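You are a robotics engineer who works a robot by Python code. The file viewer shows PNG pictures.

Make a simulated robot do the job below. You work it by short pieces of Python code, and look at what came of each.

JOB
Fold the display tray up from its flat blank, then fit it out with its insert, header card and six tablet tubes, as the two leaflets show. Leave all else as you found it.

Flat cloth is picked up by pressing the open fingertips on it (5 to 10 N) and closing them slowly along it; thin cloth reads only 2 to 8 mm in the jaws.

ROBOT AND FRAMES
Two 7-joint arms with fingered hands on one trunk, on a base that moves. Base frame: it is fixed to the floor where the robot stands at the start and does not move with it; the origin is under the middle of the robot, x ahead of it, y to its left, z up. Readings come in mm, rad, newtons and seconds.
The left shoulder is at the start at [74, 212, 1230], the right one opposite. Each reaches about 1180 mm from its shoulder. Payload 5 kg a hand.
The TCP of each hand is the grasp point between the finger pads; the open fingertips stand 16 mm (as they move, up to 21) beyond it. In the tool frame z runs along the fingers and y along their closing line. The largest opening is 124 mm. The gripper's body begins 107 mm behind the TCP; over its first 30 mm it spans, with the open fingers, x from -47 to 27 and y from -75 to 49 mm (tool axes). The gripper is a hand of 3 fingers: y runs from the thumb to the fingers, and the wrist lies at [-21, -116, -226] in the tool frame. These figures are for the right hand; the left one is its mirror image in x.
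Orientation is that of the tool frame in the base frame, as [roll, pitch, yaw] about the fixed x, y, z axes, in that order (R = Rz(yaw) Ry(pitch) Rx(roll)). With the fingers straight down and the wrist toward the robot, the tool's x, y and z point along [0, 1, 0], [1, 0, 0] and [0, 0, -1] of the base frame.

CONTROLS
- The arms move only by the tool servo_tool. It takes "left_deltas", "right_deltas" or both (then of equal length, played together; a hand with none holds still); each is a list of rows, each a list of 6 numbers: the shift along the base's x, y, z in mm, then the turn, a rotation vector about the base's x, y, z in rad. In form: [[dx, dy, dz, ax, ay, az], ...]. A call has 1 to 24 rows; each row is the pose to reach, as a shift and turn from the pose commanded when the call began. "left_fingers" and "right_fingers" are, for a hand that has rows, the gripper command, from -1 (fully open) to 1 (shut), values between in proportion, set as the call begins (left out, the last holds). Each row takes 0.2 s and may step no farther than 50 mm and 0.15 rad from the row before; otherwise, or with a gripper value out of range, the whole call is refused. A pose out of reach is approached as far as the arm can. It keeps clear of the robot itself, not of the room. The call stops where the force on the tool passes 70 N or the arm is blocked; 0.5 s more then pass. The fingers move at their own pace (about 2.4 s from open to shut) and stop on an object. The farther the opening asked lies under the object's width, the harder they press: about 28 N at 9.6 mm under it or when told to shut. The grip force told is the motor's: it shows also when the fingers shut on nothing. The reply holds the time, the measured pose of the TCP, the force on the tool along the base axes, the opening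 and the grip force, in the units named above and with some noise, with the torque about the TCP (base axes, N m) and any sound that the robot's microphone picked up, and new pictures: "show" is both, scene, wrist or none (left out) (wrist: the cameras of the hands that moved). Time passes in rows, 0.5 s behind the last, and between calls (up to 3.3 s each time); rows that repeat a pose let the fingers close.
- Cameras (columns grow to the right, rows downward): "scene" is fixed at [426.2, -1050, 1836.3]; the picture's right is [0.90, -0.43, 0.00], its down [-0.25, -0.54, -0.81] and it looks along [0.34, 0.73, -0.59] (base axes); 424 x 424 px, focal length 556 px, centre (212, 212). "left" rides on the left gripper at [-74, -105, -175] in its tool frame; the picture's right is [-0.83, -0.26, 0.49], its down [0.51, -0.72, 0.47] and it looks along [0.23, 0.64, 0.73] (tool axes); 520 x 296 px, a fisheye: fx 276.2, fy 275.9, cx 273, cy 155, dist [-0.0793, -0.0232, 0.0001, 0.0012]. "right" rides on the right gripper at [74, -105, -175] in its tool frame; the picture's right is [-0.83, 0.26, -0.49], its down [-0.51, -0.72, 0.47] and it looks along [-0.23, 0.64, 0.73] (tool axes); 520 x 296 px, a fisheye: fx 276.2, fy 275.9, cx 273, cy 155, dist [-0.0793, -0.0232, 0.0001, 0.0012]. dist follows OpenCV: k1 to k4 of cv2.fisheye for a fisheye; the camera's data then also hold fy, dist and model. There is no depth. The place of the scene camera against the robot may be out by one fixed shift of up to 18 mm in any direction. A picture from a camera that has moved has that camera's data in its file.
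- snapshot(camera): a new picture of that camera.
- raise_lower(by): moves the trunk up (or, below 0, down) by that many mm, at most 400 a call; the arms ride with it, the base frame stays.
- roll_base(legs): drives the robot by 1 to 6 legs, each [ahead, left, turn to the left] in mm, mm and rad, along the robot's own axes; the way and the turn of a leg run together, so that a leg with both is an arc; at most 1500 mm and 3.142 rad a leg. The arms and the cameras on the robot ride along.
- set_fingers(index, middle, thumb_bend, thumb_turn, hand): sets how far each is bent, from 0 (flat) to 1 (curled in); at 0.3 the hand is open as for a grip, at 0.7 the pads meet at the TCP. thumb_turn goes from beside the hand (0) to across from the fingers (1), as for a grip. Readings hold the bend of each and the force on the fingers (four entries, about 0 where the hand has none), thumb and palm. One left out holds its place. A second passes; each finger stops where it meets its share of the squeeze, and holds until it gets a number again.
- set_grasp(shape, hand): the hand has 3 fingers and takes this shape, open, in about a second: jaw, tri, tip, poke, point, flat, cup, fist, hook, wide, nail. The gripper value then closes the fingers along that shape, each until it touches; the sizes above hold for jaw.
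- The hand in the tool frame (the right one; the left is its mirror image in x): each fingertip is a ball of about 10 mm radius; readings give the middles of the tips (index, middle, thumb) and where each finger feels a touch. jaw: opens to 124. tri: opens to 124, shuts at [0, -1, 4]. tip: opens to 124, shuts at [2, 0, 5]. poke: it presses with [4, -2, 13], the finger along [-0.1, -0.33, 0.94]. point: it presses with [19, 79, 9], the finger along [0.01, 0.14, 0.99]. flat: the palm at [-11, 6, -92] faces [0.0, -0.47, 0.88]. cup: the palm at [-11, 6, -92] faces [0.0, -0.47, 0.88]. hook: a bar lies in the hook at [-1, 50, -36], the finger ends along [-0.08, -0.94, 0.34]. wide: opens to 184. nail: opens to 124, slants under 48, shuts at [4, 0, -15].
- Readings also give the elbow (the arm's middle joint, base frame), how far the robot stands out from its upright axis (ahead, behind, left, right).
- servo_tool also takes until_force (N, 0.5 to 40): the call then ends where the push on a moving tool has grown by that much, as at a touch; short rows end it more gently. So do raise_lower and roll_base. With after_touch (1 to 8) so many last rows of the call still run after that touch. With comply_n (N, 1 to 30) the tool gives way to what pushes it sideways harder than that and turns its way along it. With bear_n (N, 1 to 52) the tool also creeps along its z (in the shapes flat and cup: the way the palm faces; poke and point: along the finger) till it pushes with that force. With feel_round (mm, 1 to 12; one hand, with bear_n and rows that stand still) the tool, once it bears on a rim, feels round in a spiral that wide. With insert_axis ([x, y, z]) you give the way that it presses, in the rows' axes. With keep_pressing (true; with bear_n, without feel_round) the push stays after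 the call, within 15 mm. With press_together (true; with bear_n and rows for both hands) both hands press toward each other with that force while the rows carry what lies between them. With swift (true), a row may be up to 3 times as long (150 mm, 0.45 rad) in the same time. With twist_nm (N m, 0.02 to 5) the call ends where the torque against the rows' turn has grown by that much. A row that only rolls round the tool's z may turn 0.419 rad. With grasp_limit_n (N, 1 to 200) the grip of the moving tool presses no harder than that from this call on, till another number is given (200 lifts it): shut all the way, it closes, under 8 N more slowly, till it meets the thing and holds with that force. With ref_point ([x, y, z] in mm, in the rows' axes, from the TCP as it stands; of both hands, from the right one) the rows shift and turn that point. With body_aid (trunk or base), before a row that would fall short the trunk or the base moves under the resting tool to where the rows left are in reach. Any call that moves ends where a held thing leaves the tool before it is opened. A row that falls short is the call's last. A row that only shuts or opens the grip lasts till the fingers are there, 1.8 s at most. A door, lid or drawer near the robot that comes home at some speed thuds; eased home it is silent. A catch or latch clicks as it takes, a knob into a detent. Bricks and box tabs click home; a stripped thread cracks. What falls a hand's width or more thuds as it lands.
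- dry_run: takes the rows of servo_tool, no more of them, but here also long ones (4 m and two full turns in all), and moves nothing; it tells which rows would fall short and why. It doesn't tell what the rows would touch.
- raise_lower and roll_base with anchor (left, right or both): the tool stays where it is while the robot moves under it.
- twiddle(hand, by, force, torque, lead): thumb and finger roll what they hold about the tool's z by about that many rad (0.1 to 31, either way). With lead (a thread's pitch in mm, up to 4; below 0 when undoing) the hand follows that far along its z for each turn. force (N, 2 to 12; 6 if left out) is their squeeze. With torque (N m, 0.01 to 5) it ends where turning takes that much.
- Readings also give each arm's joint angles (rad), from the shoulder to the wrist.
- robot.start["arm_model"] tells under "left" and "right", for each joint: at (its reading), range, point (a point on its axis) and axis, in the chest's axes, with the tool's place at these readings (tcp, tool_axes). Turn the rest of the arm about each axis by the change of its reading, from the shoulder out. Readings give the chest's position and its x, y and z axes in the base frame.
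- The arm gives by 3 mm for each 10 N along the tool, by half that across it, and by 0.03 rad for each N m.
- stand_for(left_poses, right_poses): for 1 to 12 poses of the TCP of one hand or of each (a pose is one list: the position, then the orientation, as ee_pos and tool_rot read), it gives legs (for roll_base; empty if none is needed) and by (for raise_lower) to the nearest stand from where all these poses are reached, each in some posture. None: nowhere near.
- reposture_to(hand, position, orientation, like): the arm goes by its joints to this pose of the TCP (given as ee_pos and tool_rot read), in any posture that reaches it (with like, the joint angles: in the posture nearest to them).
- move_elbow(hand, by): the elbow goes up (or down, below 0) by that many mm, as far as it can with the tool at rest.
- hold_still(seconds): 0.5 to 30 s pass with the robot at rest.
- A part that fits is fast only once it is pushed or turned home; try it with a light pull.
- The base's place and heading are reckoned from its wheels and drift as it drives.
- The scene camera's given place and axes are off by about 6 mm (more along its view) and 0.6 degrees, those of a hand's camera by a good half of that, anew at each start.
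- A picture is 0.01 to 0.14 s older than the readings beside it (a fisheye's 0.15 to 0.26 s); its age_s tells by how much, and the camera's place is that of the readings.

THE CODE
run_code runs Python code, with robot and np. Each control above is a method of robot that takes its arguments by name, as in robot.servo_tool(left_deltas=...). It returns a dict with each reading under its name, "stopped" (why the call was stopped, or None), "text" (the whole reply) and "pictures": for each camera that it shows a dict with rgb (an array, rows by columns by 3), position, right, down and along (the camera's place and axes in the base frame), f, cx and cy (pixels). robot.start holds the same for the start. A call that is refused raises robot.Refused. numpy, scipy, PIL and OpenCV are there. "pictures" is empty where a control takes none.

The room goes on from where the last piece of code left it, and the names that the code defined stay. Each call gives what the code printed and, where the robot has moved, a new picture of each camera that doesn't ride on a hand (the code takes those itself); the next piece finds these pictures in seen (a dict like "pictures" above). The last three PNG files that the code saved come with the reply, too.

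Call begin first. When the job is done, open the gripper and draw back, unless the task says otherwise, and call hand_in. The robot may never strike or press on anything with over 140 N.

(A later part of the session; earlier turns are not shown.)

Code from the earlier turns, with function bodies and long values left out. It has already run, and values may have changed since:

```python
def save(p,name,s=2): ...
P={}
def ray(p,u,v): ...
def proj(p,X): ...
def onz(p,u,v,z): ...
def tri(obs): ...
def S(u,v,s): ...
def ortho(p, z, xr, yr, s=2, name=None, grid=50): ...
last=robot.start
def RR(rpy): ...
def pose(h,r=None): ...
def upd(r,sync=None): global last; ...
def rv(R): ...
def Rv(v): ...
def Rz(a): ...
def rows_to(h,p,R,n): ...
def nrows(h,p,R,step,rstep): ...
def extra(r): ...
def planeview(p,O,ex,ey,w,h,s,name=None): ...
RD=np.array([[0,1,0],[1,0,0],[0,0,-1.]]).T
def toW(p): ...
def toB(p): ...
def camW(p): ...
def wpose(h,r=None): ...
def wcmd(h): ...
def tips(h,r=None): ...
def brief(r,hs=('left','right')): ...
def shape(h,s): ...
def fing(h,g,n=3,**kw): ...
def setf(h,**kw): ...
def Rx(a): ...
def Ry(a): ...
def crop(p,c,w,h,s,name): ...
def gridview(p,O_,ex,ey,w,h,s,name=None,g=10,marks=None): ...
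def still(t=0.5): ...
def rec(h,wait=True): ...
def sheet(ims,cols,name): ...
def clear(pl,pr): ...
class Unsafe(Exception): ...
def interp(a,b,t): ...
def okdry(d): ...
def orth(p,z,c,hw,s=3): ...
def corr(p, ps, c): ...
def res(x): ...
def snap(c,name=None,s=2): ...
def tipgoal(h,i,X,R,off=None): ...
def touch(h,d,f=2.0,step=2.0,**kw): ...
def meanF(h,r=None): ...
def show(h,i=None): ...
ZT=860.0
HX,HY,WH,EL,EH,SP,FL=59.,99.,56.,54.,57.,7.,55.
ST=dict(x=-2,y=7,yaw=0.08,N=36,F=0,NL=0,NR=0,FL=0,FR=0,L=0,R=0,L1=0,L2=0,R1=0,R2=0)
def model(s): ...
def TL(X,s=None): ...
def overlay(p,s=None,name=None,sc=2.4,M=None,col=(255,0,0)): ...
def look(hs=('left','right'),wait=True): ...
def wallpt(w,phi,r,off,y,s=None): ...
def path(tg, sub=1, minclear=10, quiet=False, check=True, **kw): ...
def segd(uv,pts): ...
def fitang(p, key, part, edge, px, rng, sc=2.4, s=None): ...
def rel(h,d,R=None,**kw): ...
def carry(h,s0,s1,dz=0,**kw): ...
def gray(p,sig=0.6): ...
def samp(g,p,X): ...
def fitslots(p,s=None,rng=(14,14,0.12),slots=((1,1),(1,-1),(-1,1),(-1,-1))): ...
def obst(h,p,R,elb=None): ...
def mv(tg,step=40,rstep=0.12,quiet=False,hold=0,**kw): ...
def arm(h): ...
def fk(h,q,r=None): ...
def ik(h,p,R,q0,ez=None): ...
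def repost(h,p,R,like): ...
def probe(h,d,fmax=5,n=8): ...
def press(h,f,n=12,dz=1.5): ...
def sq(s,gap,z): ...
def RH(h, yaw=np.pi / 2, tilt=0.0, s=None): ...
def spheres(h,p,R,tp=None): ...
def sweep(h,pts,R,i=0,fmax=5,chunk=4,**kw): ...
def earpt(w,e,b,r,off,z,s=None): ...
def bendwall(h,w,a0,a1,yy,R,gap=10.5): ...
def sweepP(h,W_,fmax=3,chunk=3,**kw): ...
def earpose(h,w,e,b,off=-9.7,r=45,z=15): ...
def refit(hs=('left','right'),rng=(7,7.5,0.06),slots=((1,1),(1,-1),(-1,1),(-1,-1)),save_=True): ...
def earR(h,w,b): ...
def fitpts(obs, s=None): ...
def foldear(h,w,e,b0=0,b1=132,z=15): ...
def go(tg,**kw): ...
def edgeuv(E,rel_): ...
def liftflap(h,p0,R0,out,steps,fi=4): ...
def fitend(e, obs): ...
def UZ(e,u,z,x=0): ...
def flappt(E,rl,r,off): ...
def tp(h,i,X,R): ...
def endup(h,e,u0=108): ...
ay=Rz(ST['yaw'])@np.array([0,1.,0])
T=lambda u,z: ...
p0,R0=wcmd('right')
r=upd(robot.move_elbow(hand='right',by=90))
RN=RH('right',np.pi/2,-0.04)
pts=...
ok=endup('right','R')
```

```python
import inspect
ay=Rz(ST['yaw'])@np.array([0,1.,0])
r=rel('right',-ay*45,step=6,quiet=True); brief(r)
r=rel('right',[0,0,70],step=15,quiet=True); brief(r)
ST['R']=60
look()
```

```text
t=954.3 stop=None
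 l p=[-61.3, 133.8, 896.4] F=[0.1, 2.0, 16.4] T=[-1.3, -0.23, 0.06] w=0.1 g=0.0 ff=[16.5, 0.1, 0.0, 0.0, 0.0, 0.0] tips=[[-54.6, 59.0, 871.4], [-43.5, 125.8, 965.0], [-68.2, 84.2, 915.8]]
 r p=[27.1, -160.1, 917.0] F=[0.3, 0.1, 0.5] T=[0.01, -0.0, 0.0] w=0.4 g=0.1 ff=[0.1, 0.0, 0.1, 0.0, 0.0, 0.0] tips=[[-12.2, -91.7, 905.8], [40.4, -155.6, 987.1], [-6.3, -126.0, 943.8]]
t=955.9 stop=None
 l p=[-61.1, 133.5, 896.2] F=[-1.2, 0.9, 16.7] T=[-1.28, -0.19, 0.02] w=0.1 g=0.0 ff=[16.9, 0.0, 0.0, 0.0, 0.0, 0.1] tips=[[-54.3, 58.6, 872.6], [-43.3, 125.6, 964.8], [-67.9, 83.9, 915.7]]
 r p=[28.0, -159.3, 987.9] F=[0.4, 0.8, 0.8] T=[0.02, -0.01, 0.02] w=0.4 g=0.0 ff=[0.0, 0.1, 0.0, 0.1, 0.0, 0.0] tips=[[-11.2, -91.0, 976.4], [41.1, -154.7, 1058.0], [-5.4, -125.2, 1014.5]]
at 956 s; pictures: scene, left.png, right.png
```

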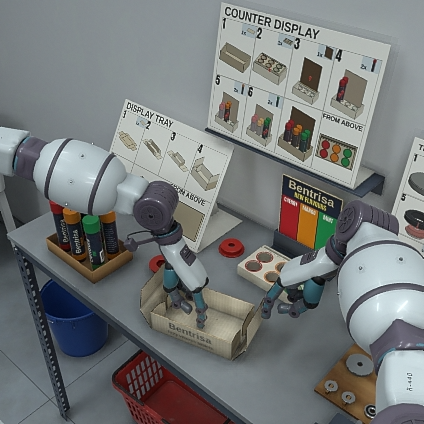

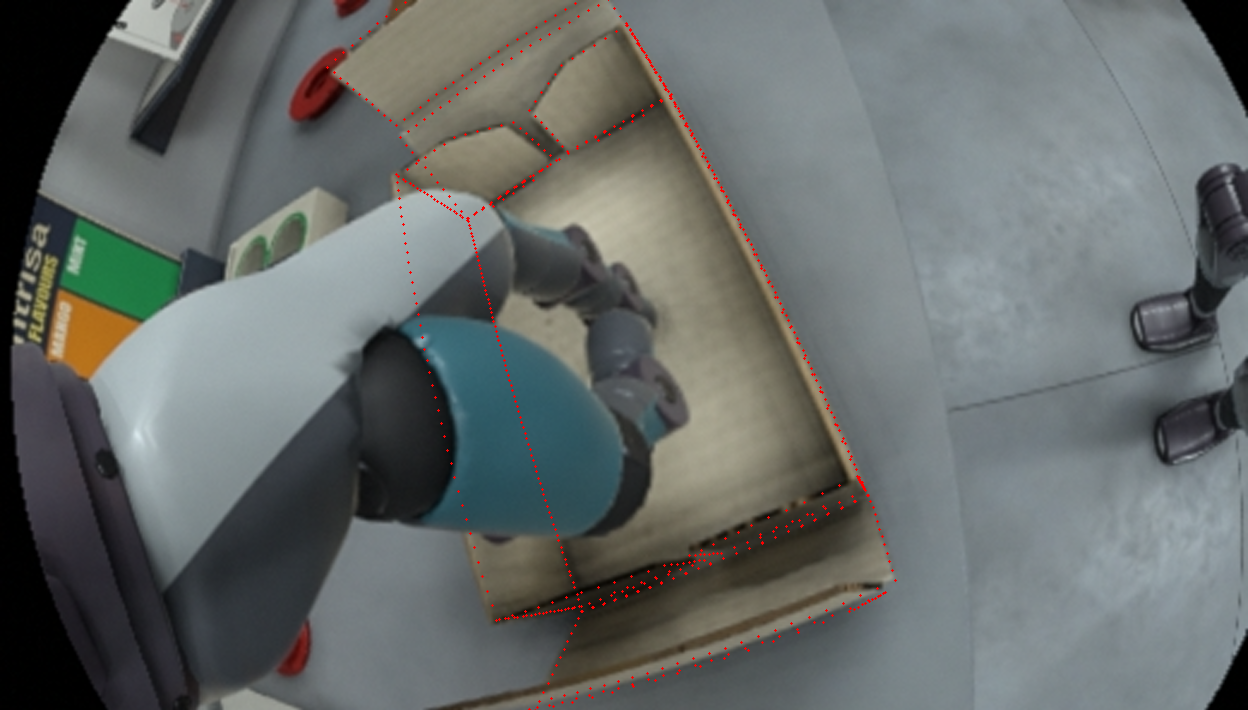

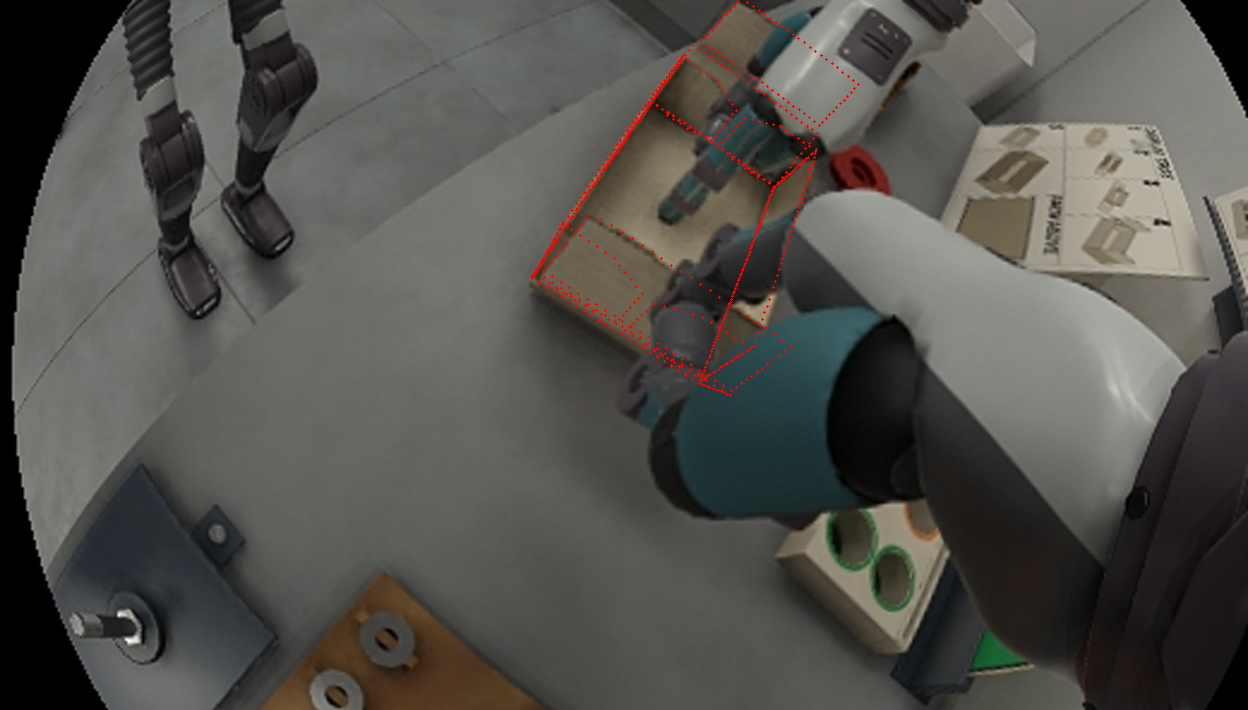

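```python
r=rel('left',[0,0,12],step=3,quiet=True,check=False)
r=rel('left',[0,0,110],step=15,quiet=True); brief(r,['left'])
r=rel('right',-ay*30+np.array([0,0,60]),step=15,quiet=True)
shape('right','jaw'); still(1.0)
print(last['right_fingertips'],last.get('right_bend'))
print([k for k in last.keys() if k.startswith('right')])
CAL={}
for b in (0.35,0.42,0.48,0.54,0.6,0.66):
    setf('right',index=b,middle=b,thumb_bend=0.7,thumb_turn=1); still(0.6)
    CAL[b]=np.array(last['right_fingertips']); print(b,last['right_fingertips'])
arm('left'); arm('right')
```

```text
t=959.8 stop=None
 l p=[-62.3, 136.4, 1010.5] F=[-0.5, -0.8, 1.3] T=[0.02, -0.01, 0.02] w=0.0 g=0.0 ff=[0.0, 0.0, 0.0, 0.1, 0.1, 0.0] tips=[[-56.2, 62.2, 983.1], [-43.6, 125.6, 1078.5], [-69.0, 86.0, 1028.0]]
[[7.7, 69.9, 4.1], [-16.0, 71.2, 4.8], [0.4, -73.2, 1.4]] [0.3, 0.3, 0.3, 0.97]
['right_ee_pos', 'right_tool_rot', 'right_ft_force', 'right_mean force', 'right_ft_torque', 'right_gripper_width', 'right_grasp_force', 'right_shape', 'right_bend', 'right_finger forces', 'right_fingertips', 'right_joint angles', 'right_elbow']
0.35 [[9.2, 75.9, 1.8], [-15.7, 65.0, 5.3], [-2.7, -24.4, 6.8]]
0.42 [[8.3, 72.4, 3.6], [-16.0, 52.6, 5.0], [-2.8, -19.0, 6.3]]
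0.48 [[8.6, 57.7, 7.6], [-15.9, 43.8, 5.5], [-1.9, -20.2, 5.9]]
0.54 [[9.0, 42.9, 8.6], [-15.6, 34.4, 4.3], [-1.9, -20.2, 5.9]]
0.6 [[8.7, 24.7, 4.7], [-14.9, 26.0, 4.8], [-2.2, -19.0, 6.0]]
0.66 [[9.4, 16.1, 5.2], [-16.2, 15.7, 5.0], [0.2, -11.5, 4.4]]
left [2.304, 0.756, -1.885, 1.824, 1.792, -1.121, -0.216] [-305.  527. 1332.] (199.19043995374335, 'fore190', 'tubes')
right [2.07, 0.747, -1.525, 1.4, 2.042, -1.457, -1.208] [-295. -497. 1257.] (94.60999915719589, 'wrist', 'leaf3')
at 975 s; pictures: scene
```

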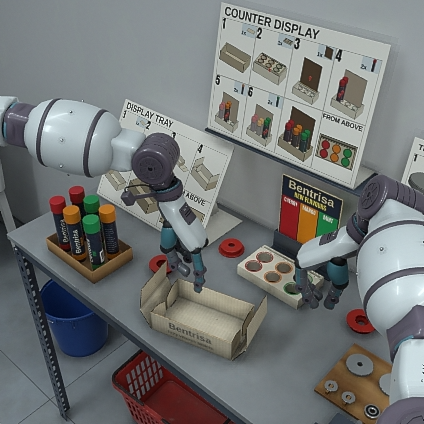

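```python
shape('right','jaw'); fing('right',0.3,n=6)
shape('left','jaw'); fing('left',0.3,n=6)
print(last['left_fingertips'],last['right_fingertips'])
print({k:v for k,v in enumerate([j['range'] for j in robot.start['arm_model']['right']['joints']])} if 'joints' in robot.start['arm_model']['right'] else robot.start['arm_model']['right'].keys())
Rl=Rz(ST['yaw'])@RD
r=go({'left':(TL([-59,40,150]),Rl)},step=20,rstep=0.12,quiet=True); brief(r,['left']); arm('left')
look()
```

```text
[[-7.1, 31.3, 5.1], [15.1, 31.3, 4.9], [-0.2, -33.6, 3.2]] [[9.1, 31.6, 4.7], [-15.5, 30.2, 5.1], [-0.3, -31.8, 3.5]]
dict_keys(['at', 'range', 'point', 'axis', 'slides', 'tcp', 'tool_axes'])
t=985.3 stop=None
 l p=[-117.1, 81.6, 1012.4] F=[0.3, -0.2, -0.2] T=[-0.05, 0.01, -0.03] w=43.9 g=0.1 ff=[0.1, 0.0, 0.0, 0.1, 0.0, 0.0] tips=[[-85.1, 83.2, 1007.4], [-91.1, 104.5, 1007.4], [-149.4, 72.2, 1009.2]]
left [2.398, 0.67, -1.955, 2.258, 1.052, -1.461, 1.93] [-291.  493. 1363.] (235.67006869702547, 'mid1', 'tubes')
at 986 s; pictures: scene, left.png, right.png
```

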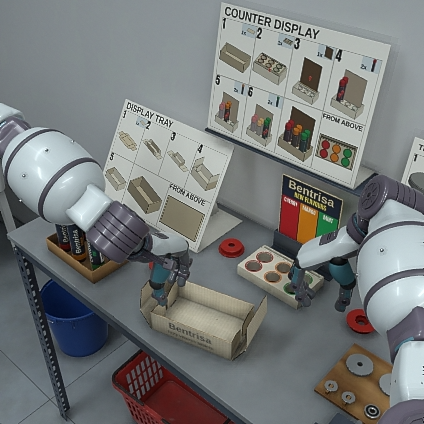

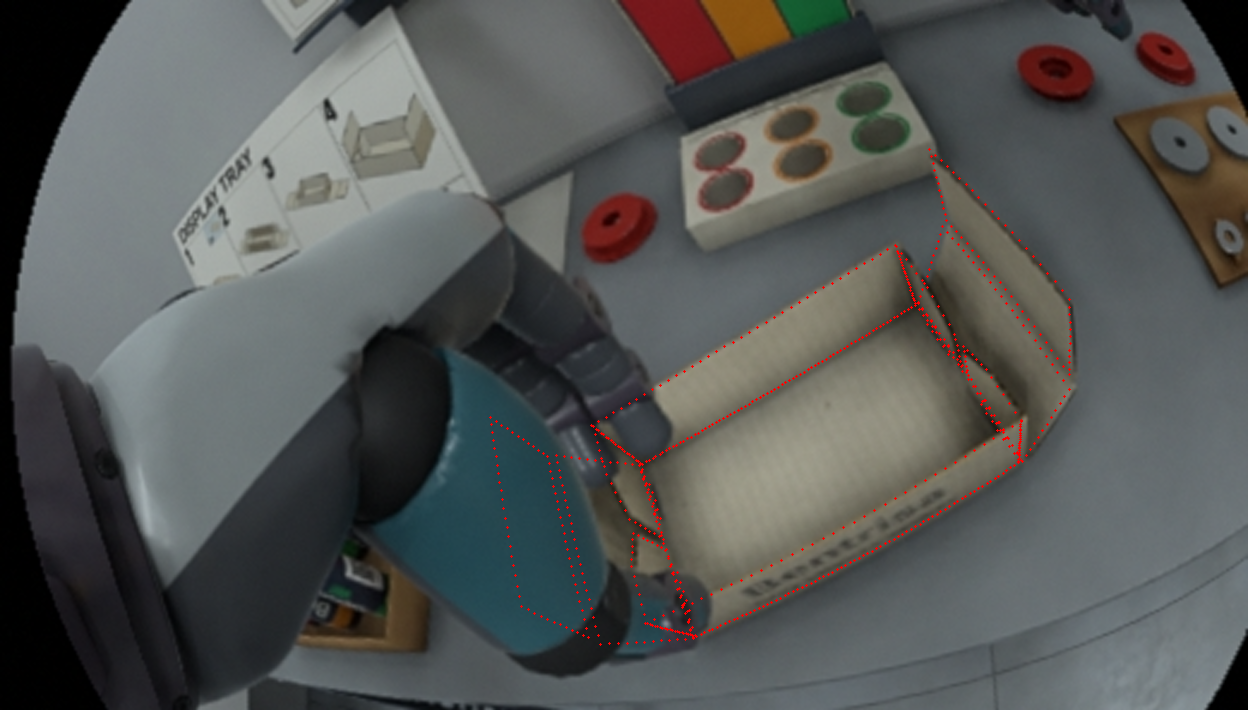

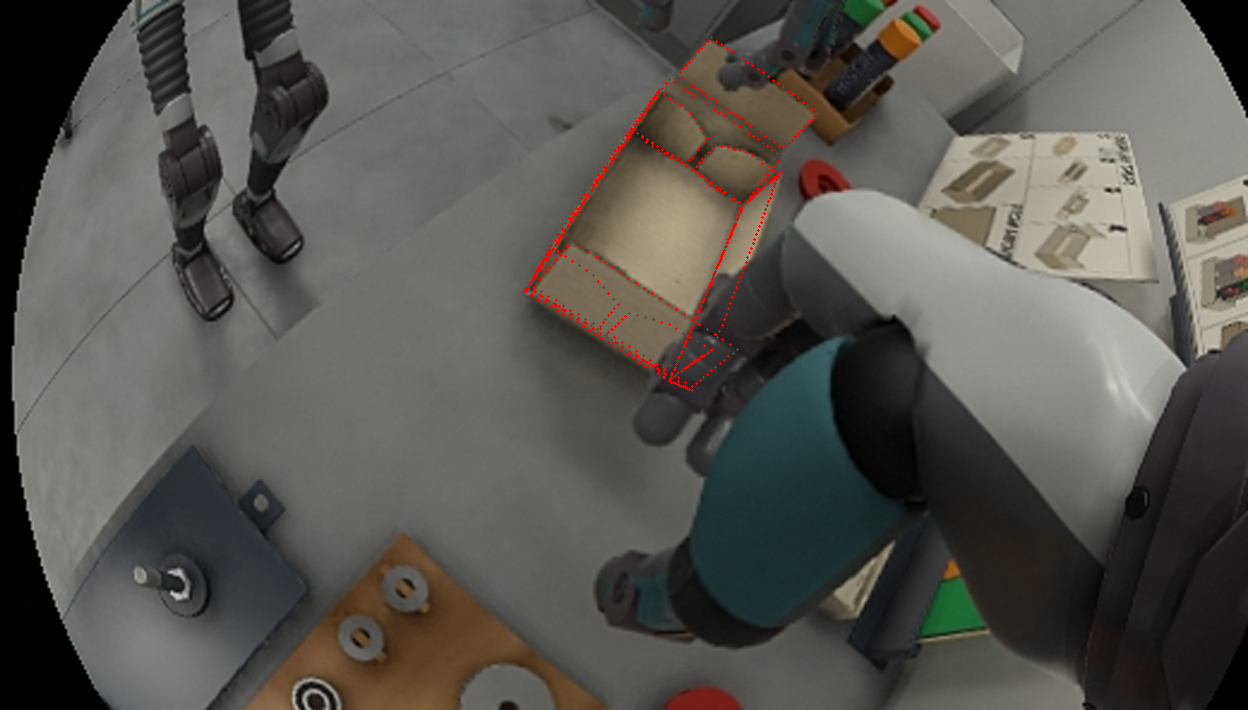

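```python
print(np.round(robot.start['arm_model']['right']['range'],2).tolist()); print(np.round(robot.start['arm_model']['left']['range'],2).tolist())
r=go({'left':(TL([-59.5,40,85]),Rl)},step=15,quiet=True)
r=go({'left':(TL([-59.5,40,36]),Rl)},step=5,quiet=True,until_force=3); brief(r,['left'])
if not r['stopped']:
    fing('left',0.75,n=3); fing('left',1.0,n=6,grasp_limit_n=14); still(); brief(last,['left']); print(meanF('left'),last['left_touch'] if 'left_touch' in last else None)
look()
```

```text
[[-1.15, 2.97], [-0.4, 2.57], [-2.57, 2.57], [0.03, 2.51], [-2.86, 2.86], [-2.01, 2.01], [-3.0, 3.0]]
[[-1.15, 2.97], [-0.4, 2.57], [-2.57, 2.57], [0.03, 2.51], [-2.86, 2.86], [-2.01, 2.01], [-3.0, 3.0]]
t=989.9 stop=None
 l p=[-115.4, 81.2, 896.3] F=[0.3, 1.1, 0.5] T=[-0.02, 0.01, 0.0] w=43.9 g=0.0 ff=[0.1, 0.0, 0.1, 0.0, 0.0, 0.0] tips=[[-83.3, 82.7, 891.2], [-89.3, 104.1, 891.4], [-147.7, 71.9, 893.1]]
t=994.4 stop=None
 l p=[-115.6, 81.4, 896.3] F=[-0.2, -0.4, -0.2] T=[0.01, -0.02, 0.01] w=0.0 g=13.8 ff=[7.2, 4.8, 0.0, 0.1, 11.9, 0.0] tips=[[-107.4, 75.7, 891.2], [-112.7, 98.1, 890.5], [-125.1, 78.9, 893.5]]
[ 0.0538511  -0.00024199  0.19      ] [[-7.9, 0.1, 5.2], [14.8, -0.9, 4.8], [0.5, -1.7, 3.0]]
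at 995 s; pictures: scene, left.png, right.png
```

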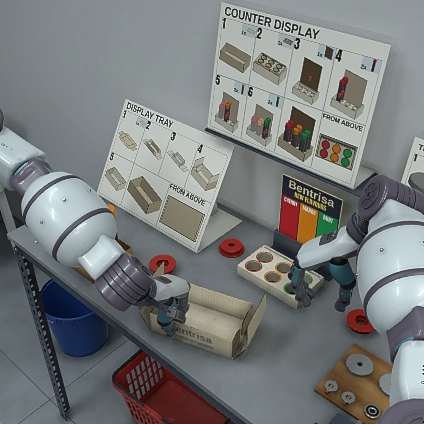

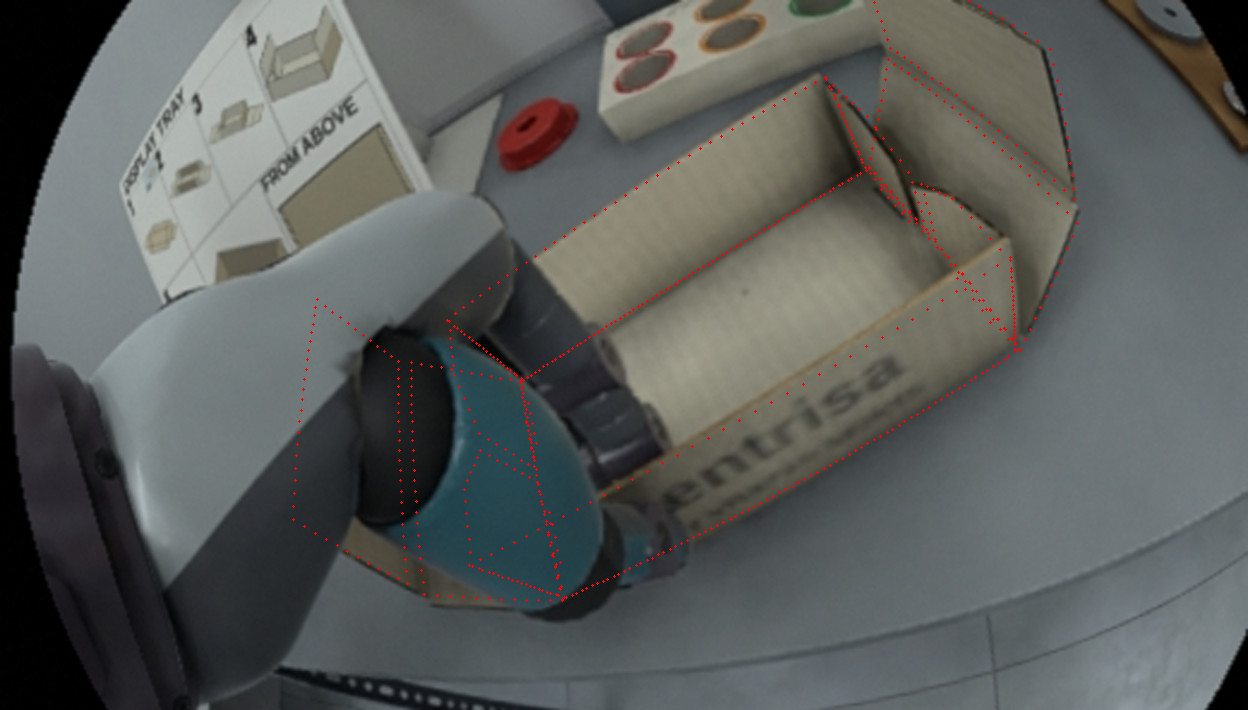

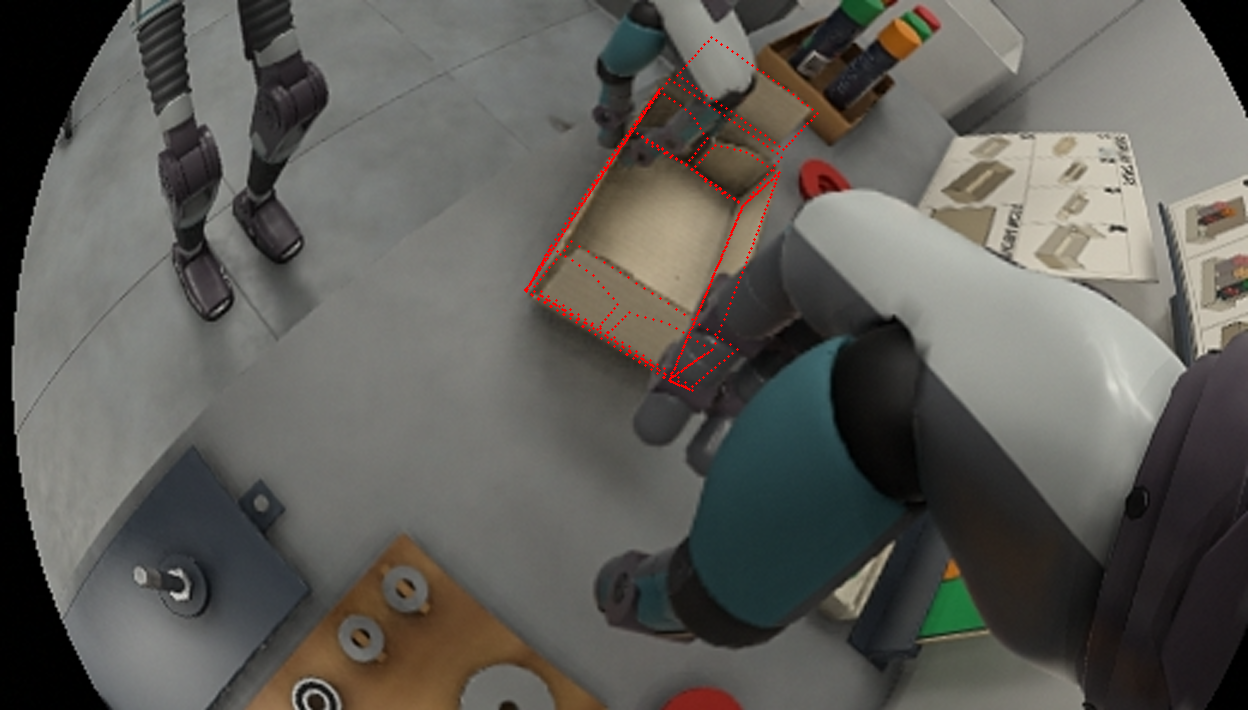

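```python
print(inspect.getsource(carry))
s1=dict(ST,x=-24.,y=12.,yaw=0.0); s2=dict(s1,x=-30.)
carry('left',ST,s1,step=5,rstep=0.025,quiet=True)
carry('left',s1,s2,step=2,quiet=True)
ST=s2; still(); brief(last); print(meanF('left'))
look()
```

```text
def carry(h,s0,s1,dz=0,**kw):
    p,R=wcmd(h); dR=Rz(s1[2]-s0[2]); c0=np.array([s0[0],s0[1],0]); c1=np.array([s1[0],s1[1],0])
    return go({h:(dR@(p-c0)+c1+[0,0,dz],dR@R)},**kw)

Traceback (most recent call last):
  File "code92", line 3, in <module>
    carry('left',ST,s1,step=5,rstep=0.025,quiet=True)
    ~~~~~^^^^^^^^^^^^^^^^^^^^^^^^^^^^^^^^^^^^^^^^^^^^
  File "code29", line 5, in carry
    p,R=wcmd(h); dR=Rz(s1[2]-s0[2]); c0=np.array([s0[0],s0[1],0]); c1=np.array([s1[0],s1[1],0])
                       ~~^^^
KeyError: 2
at 995 s; pictures: none, as the robot has not moved
```

```python
q3=lambda s:(s['x'],s['y'],s['yaw'])
carry('left',q3(ST),q3(s1),step=5,rstep=0.025,quiet=True)
carry('left',q3(s1),q3(s2),step=2,quiet=True)
ST=s2; still(); brief(last); print(meanF('left'))
look()
```

```text
t=998.9 stop=None
 l p=[-88.7, 51.3, 898.0] F=[0.9, 0.6, 0.2] T=[-0.02, -0.01, 0.01] w=0.0 g=13.9 ff=[8.0, 4.2, 0.0, 0.1, 12.4, 0.0] tips=[[-80.8, 43.9, 893.2], [-82.5, 67.3, 892.3], [-98.5, 51.5, 895.2]]
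 r p=[33.7, -188.7, 1047.4] F=[-0.2, -0.0, -0.3] T=[-0.03, 0.0, -0.03] w=42.3 g=0.0 ff=[0.0, 0.1, 0.1, 0.0, 0.1, 0.1] tips=[[16.6, -161.8, 1037.9], [40.7, -156.5, 1037.8], [42.7, -219.3, 1048.8]]
[ 0.02501631  0.19486966 -0.14      ]
at 999 s; pictures: scene, left.png, right.png
```

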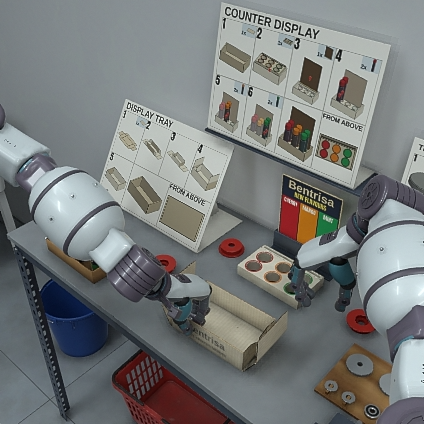

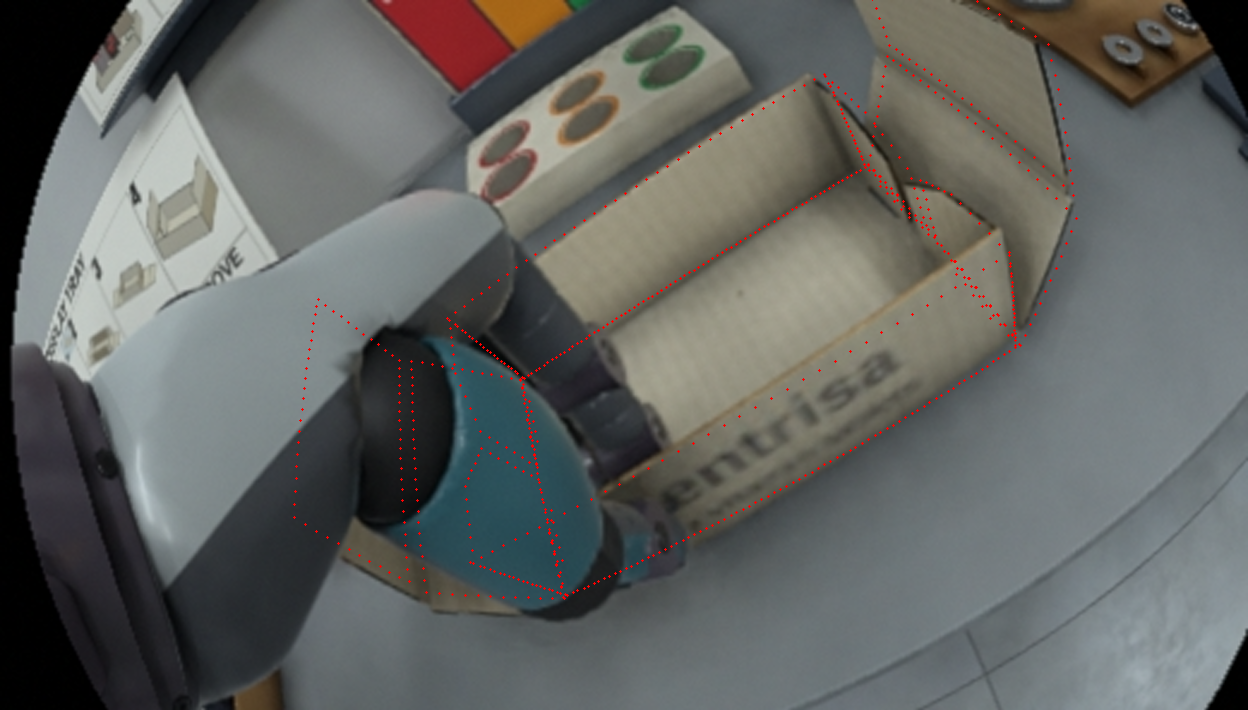

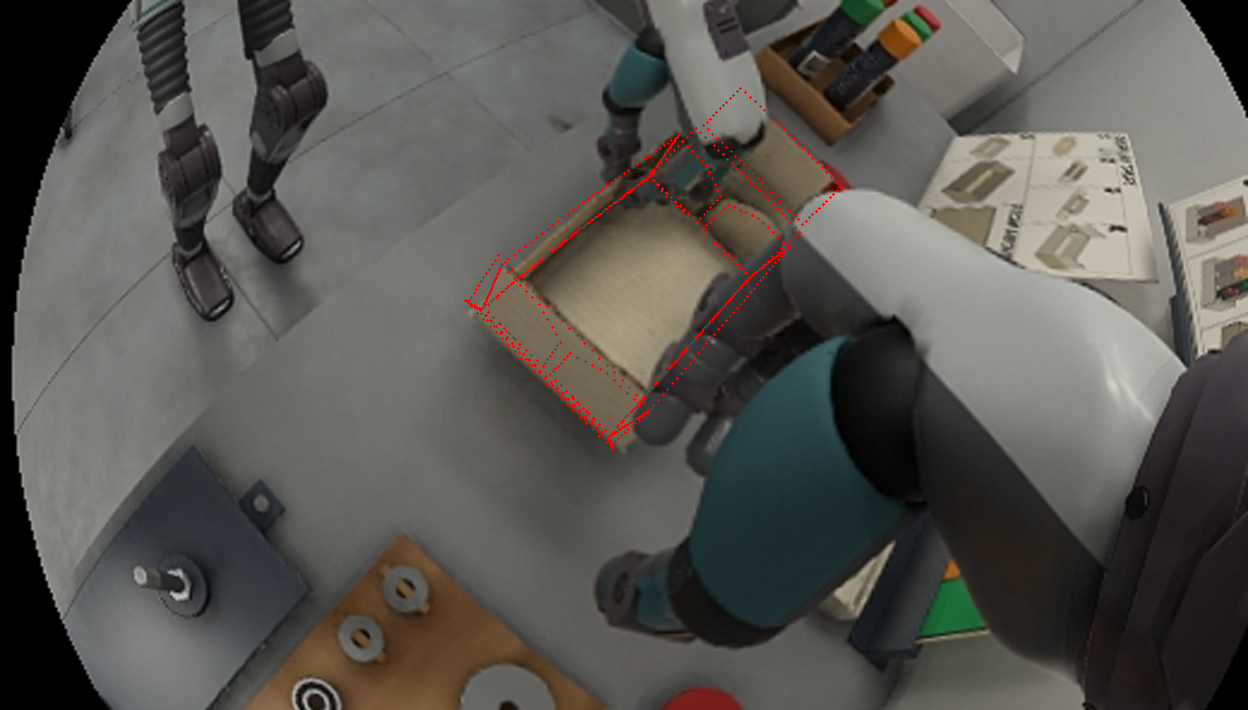

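```python
for k in range(5):
    rel('left',[0,0,-1.2],quiet=True,check=False,hold=1); still(); F=meanF('left'); print(wpose('left')[0].round(1),F.round(1))
    if F[2]>1.8: break
look()
```

```text
[-89.4  51.8 896.6] [ 0.1  0.5 -0.2]
[-89.3  51.7 896.3] [-0.1  0.6  3.8]
at 1002 s; pictures: scene, left.png, right.png
```

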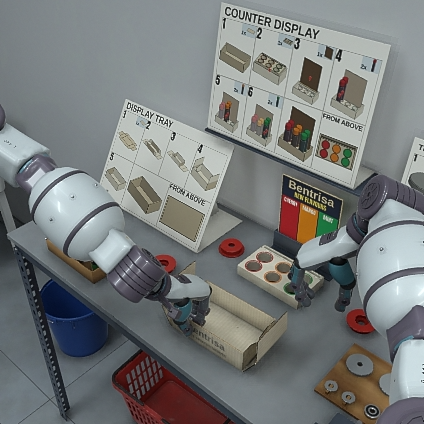

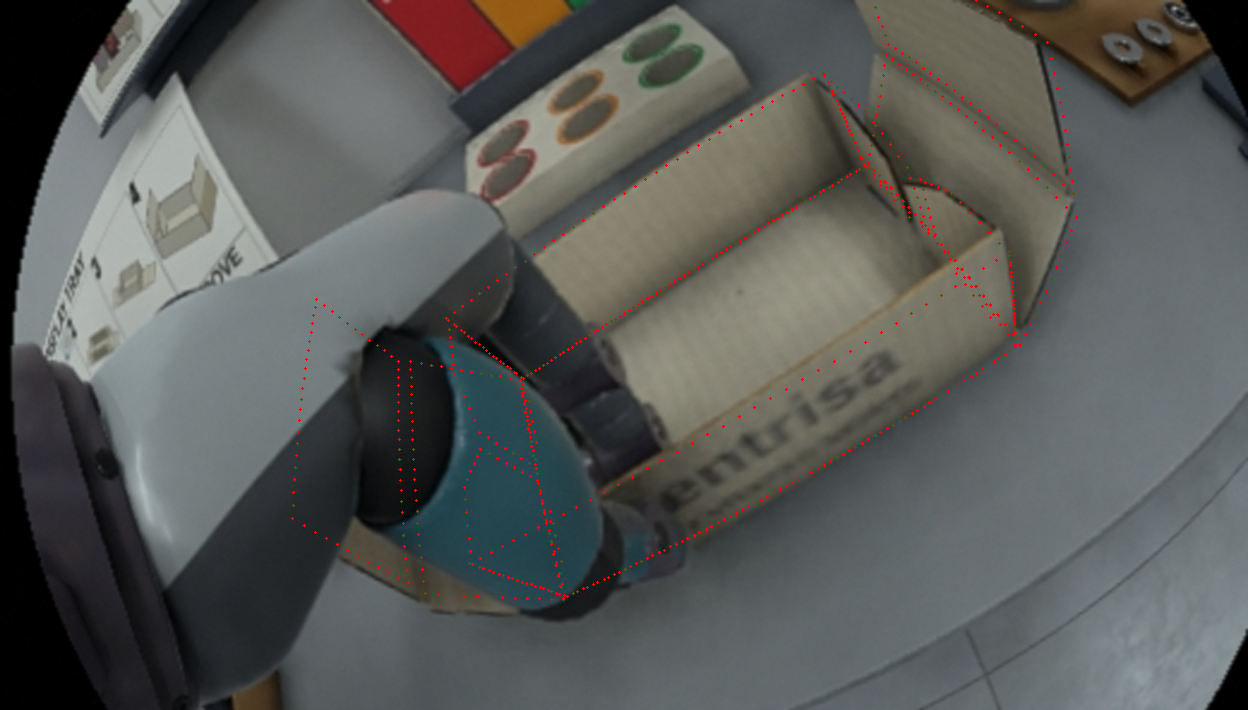

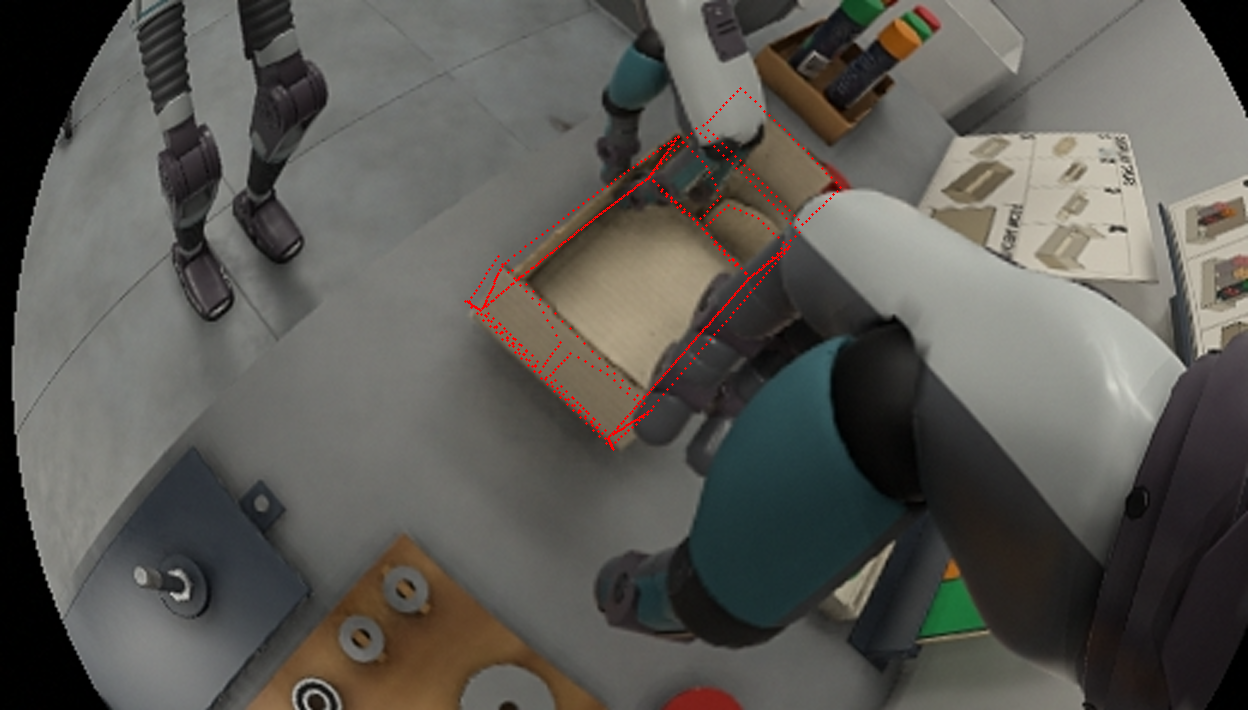

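```python
L_,R_=P['left'],P['right']
q=fitpts([(L_,(998,228),(-60,-97,55)),(L_,(1018,330),(-59,-97,0)),(L_,(812,75),(60,-97,55)),(L_,(430,612),(-59.5,127.5,49)),(R_,(470,314),(-59.5,-127.5,49)),(R_,(620,452),(59.5,-127.5,49))])
ST.update(x=q[0],y=q[1],yaw=q[2]); ST['R1']=ST['R2']=16
def jawT(h,e,uf,zf,a,tilt,x=0):
    # mean of both finger balls at (uf,zf); a = half gap of the ball centres
    R=RH(h,np.pi/2,tilt); m=1 if h=='right' else -1
    return (UZ(e,uf,zf,x)-R@np.array([-3.5*m,a,5.0]),R)
def uz(e,X):
    l=Rz(-ST['yaw'])@(np.array(X)-[ST['x'],ST['y'],ZT+1]); return np.array([l[1]*(1 if e=='L' else -1)-HY,l[2],l[0]])
for k in [(48,150),(48,95),(10,106),(-20,100),(-42,82),(-49,70),(-52,45),(-44,22)]:
    T=jawT('right','R',*k,31,-0.2 if k[1]>50 else 0); print(k,obst('right',*T),clear(wcmd('left'),T), uz('R',T[0]+T[1]@[0,-32,3.5]).round())
r=go({'right':jawT('right','R',50,160,31,-0.2)},step=12,rstep=0.08,quiet=True); arm('right')
r=go({'right':jawT('right','R',50,96,31,-0.2)},step=8,quiet=True,until_force=2); brief(r,['right'])
look()
```

```text
fit [-30.366  12.132   0.061] [ 2.8  2.  -1.8 -0.  -0.9 -0.9  1.3 -1.   0.1 -0.4  2.5  0.5]
(48, 150) (141.08773801269388, 'th', 'jig') (np.float64(147.90060975257398), 'mcp1', 'tip0') [110. 139.  -3.]
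(48, 95) (102.07684264248746, 'cam', 'jig') (np.float64(137.64350491801002), 'mcp1', 'mid0') [110.  84.  -3.]
(10, 106) (127.97690927043982, 'cam', 'jig') (np.float64(102.15529955920681), 'mcp1', 'mid0') [72. 95. -3.]
(-20, 100) (135.8969642512762, 'fore130', 'jig') (np.float64(71.59549885931956), 'mcp1', 'mid0') [42. 89. -3.]
(-42, 82) (124.57938653710923, 'fore130', 'jig') (np.float64(46.766997514736374), 'mcp1', 'mid0') [20. 71. -3.]
(-49, 70) (117.02053690668595, 'fore130', 'jig') (np.float64(39.549732561517644), 'mcp1', 'mid0') [13. 59. -3.]
(-52, 45) (129.13728457731546, 'fore190', 'jig') (np.float64(29.898203753966627), 'mcp1', 'mcp1') [11. 46. -3.]
(-44, 22) (114.82698494324583, 'fore130', 'jig') (np.float64(36.06041276325027), 'mcp1', 'mcp1') [19. 23. -3.]
right [1.878, 0.944, -1.398, 1.611, 2.217, -1.171, -1.122] [-364. -568. 1199.] (145.64634256304953, 'th', 'jig')
t=1007.1 stop=None
 r p=[-23.2, -168.2, 955.8] F=[0.1, -0.7, 0.5] T=[0.08, -0.03, -0.01] w=42.3 g=0.0 ff=[0.1, 1.3, 0.1, 0.0, 0.0, 0.0] tips=[[-34.4, -137.0, 957.5], [-9.7, -136.6, 956.9], [-20.8, -198.6, 946.0]]
at 1008 s; pictures: scene, left.png, right.png
```

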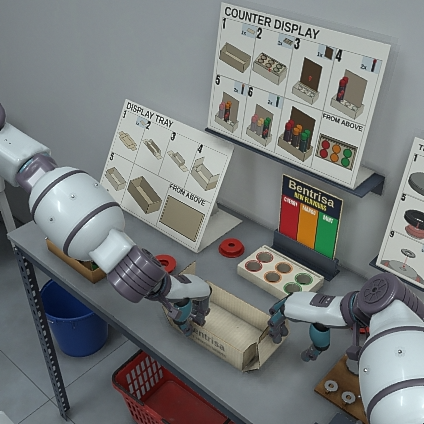

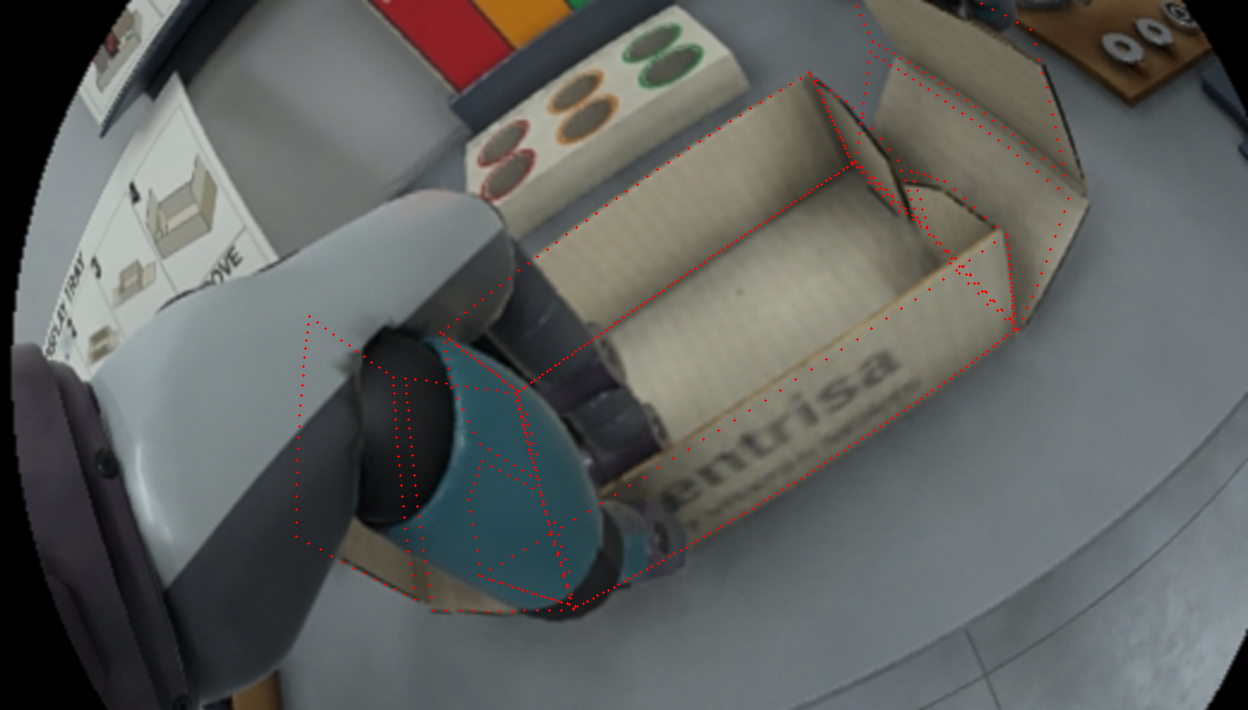

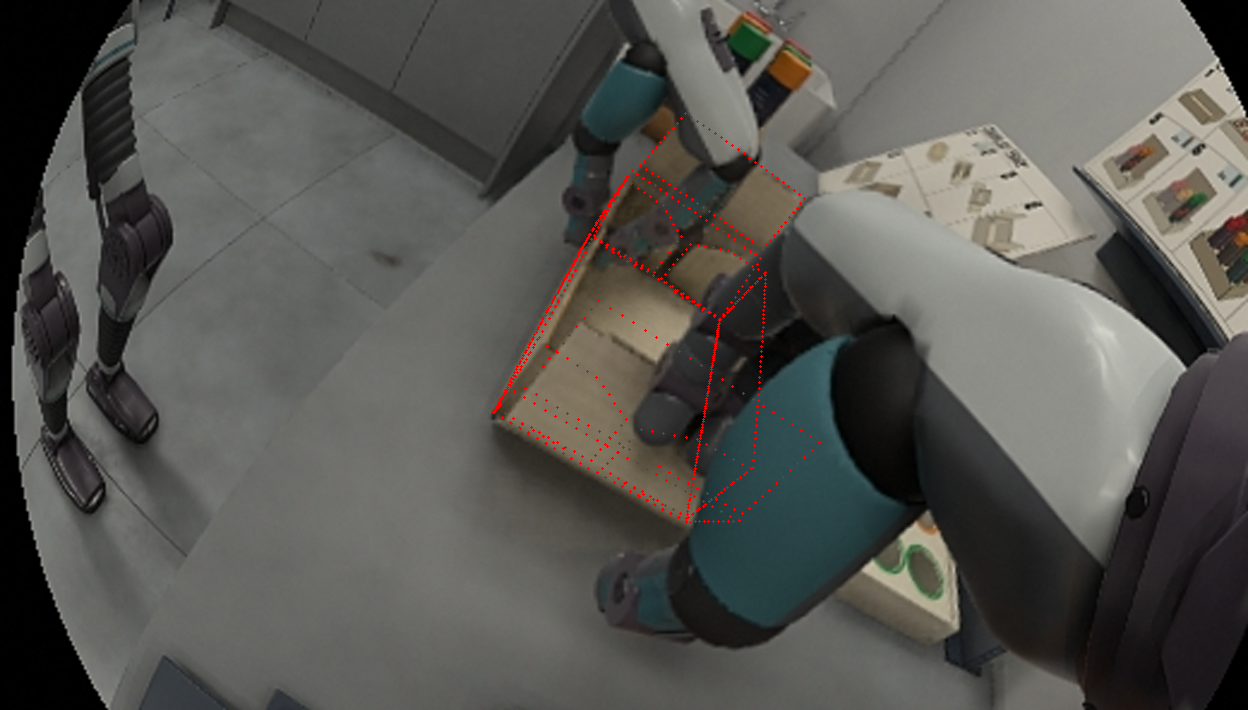

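```python
def sweepJ(h,e,K,a,fmax=4,n=2):
    K=np.array(K,float)
    for k0,k1 in zip(K[:-1],K[1:]):
        W_=[jawT(h,e,q[0],q[1],a,q[2]) for q in (k0+(k1-k0)*(i+1)/n for i in range(n))]
        r=path({h:W_},quiet=True)
        o='left' if h=='right' else 'right'
        f=max(last[h+'_finger forces']); F=meanF(h)
        print(k1.tolist(),[uz(e,t)[:2].round().tolist() for t in tips(h)],F.round(1),last[h+'_finger forces'],last.get(h+'_touch'),'other',meanF(o).round(1))
        if f>fmax or np.linalg.norm(F)>fmax+1.5 or r['stopped']: print('HALT'); return False
    return True
ok=sweepJ('right','R',[(50,96,-.2),(50,103,-.25),(38,103,-.3),(24,104,-.3),(10,104,-.3),(-4,103,-.3),(-18,100,-.3),(-30,94,-.3)],31)
look()
```

```text
[50.0, 103.0, -0.25] [[51.0, 102.0], [51.0, 102.0], [112.0, 88.0]] [-0.7  0.3 -0.5] [0.0, 0.1, 0.0, 0.0, 0.0, 0.0] None other [0.2 1.1 2.7]
[38.0, 103.0, -0.3] [[38.0, 102.0], [38.0, 102.0], [99.0, 85.0]] [-0.5  0.5  0. ] [0.0, 0.2, 0.1, 0.1, 0.1, 0.0] None other [-0.3 -0.3  2.2]
[24.0, 104.0, -0.3] [[23.0, 104.0], [23.0, 104.0], [84.0, 87.0]] [0.3 0.5 0.2] [0.1, 0.4, 0.0, 0.1, 0.1, 0.0] None other [-0.9  0.   3.7]
[10.0, 104.0, -0.3] [[11.0, 104.0], [11.0, 103.0], [71.0, 86.0]] [ 0.8 -0.7  0. ] [0.0, 0.3, 0.1, 0.0, 0.0, 0.0] None other [0.6 1.  3.5]
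[-4.0, 103.0, -0.3] [[-5.0, 103.0], [-5.0, 102.0], [56.0, 86.0]] [ 0.5 -0.2 -0.9] [0.0, 0.3, 0.0, 0.0, 0.0, 0.0] None other [-0.1  0.9  2.8]
[-18.0, 100.0, -0.3] [[-20.0, 101.0], [-20.0, 100.0], [41.0, 83.0]] [-1.4  0.2 -0.7] [0.5, 0.0, 0.0, 0.0, 0.0, 0.0] [[13.5, 32.9, 15.4], None, None] other [-1.  -0.4  3.5]
[-30.0, 94.0, -0.3] [[-31.0, 95.0], [-31.0, 95.0], [30.0, 78.0]] [-0.7 -0.1  0.2] [0.5, 0.0, 0.0, 0.1, 0.1, 0.0] [[13.9, 32.2, 15.9], None, None] other [0.  0.5 3.9]
at 1014 s; pictures: scene, left.png, right.png
```

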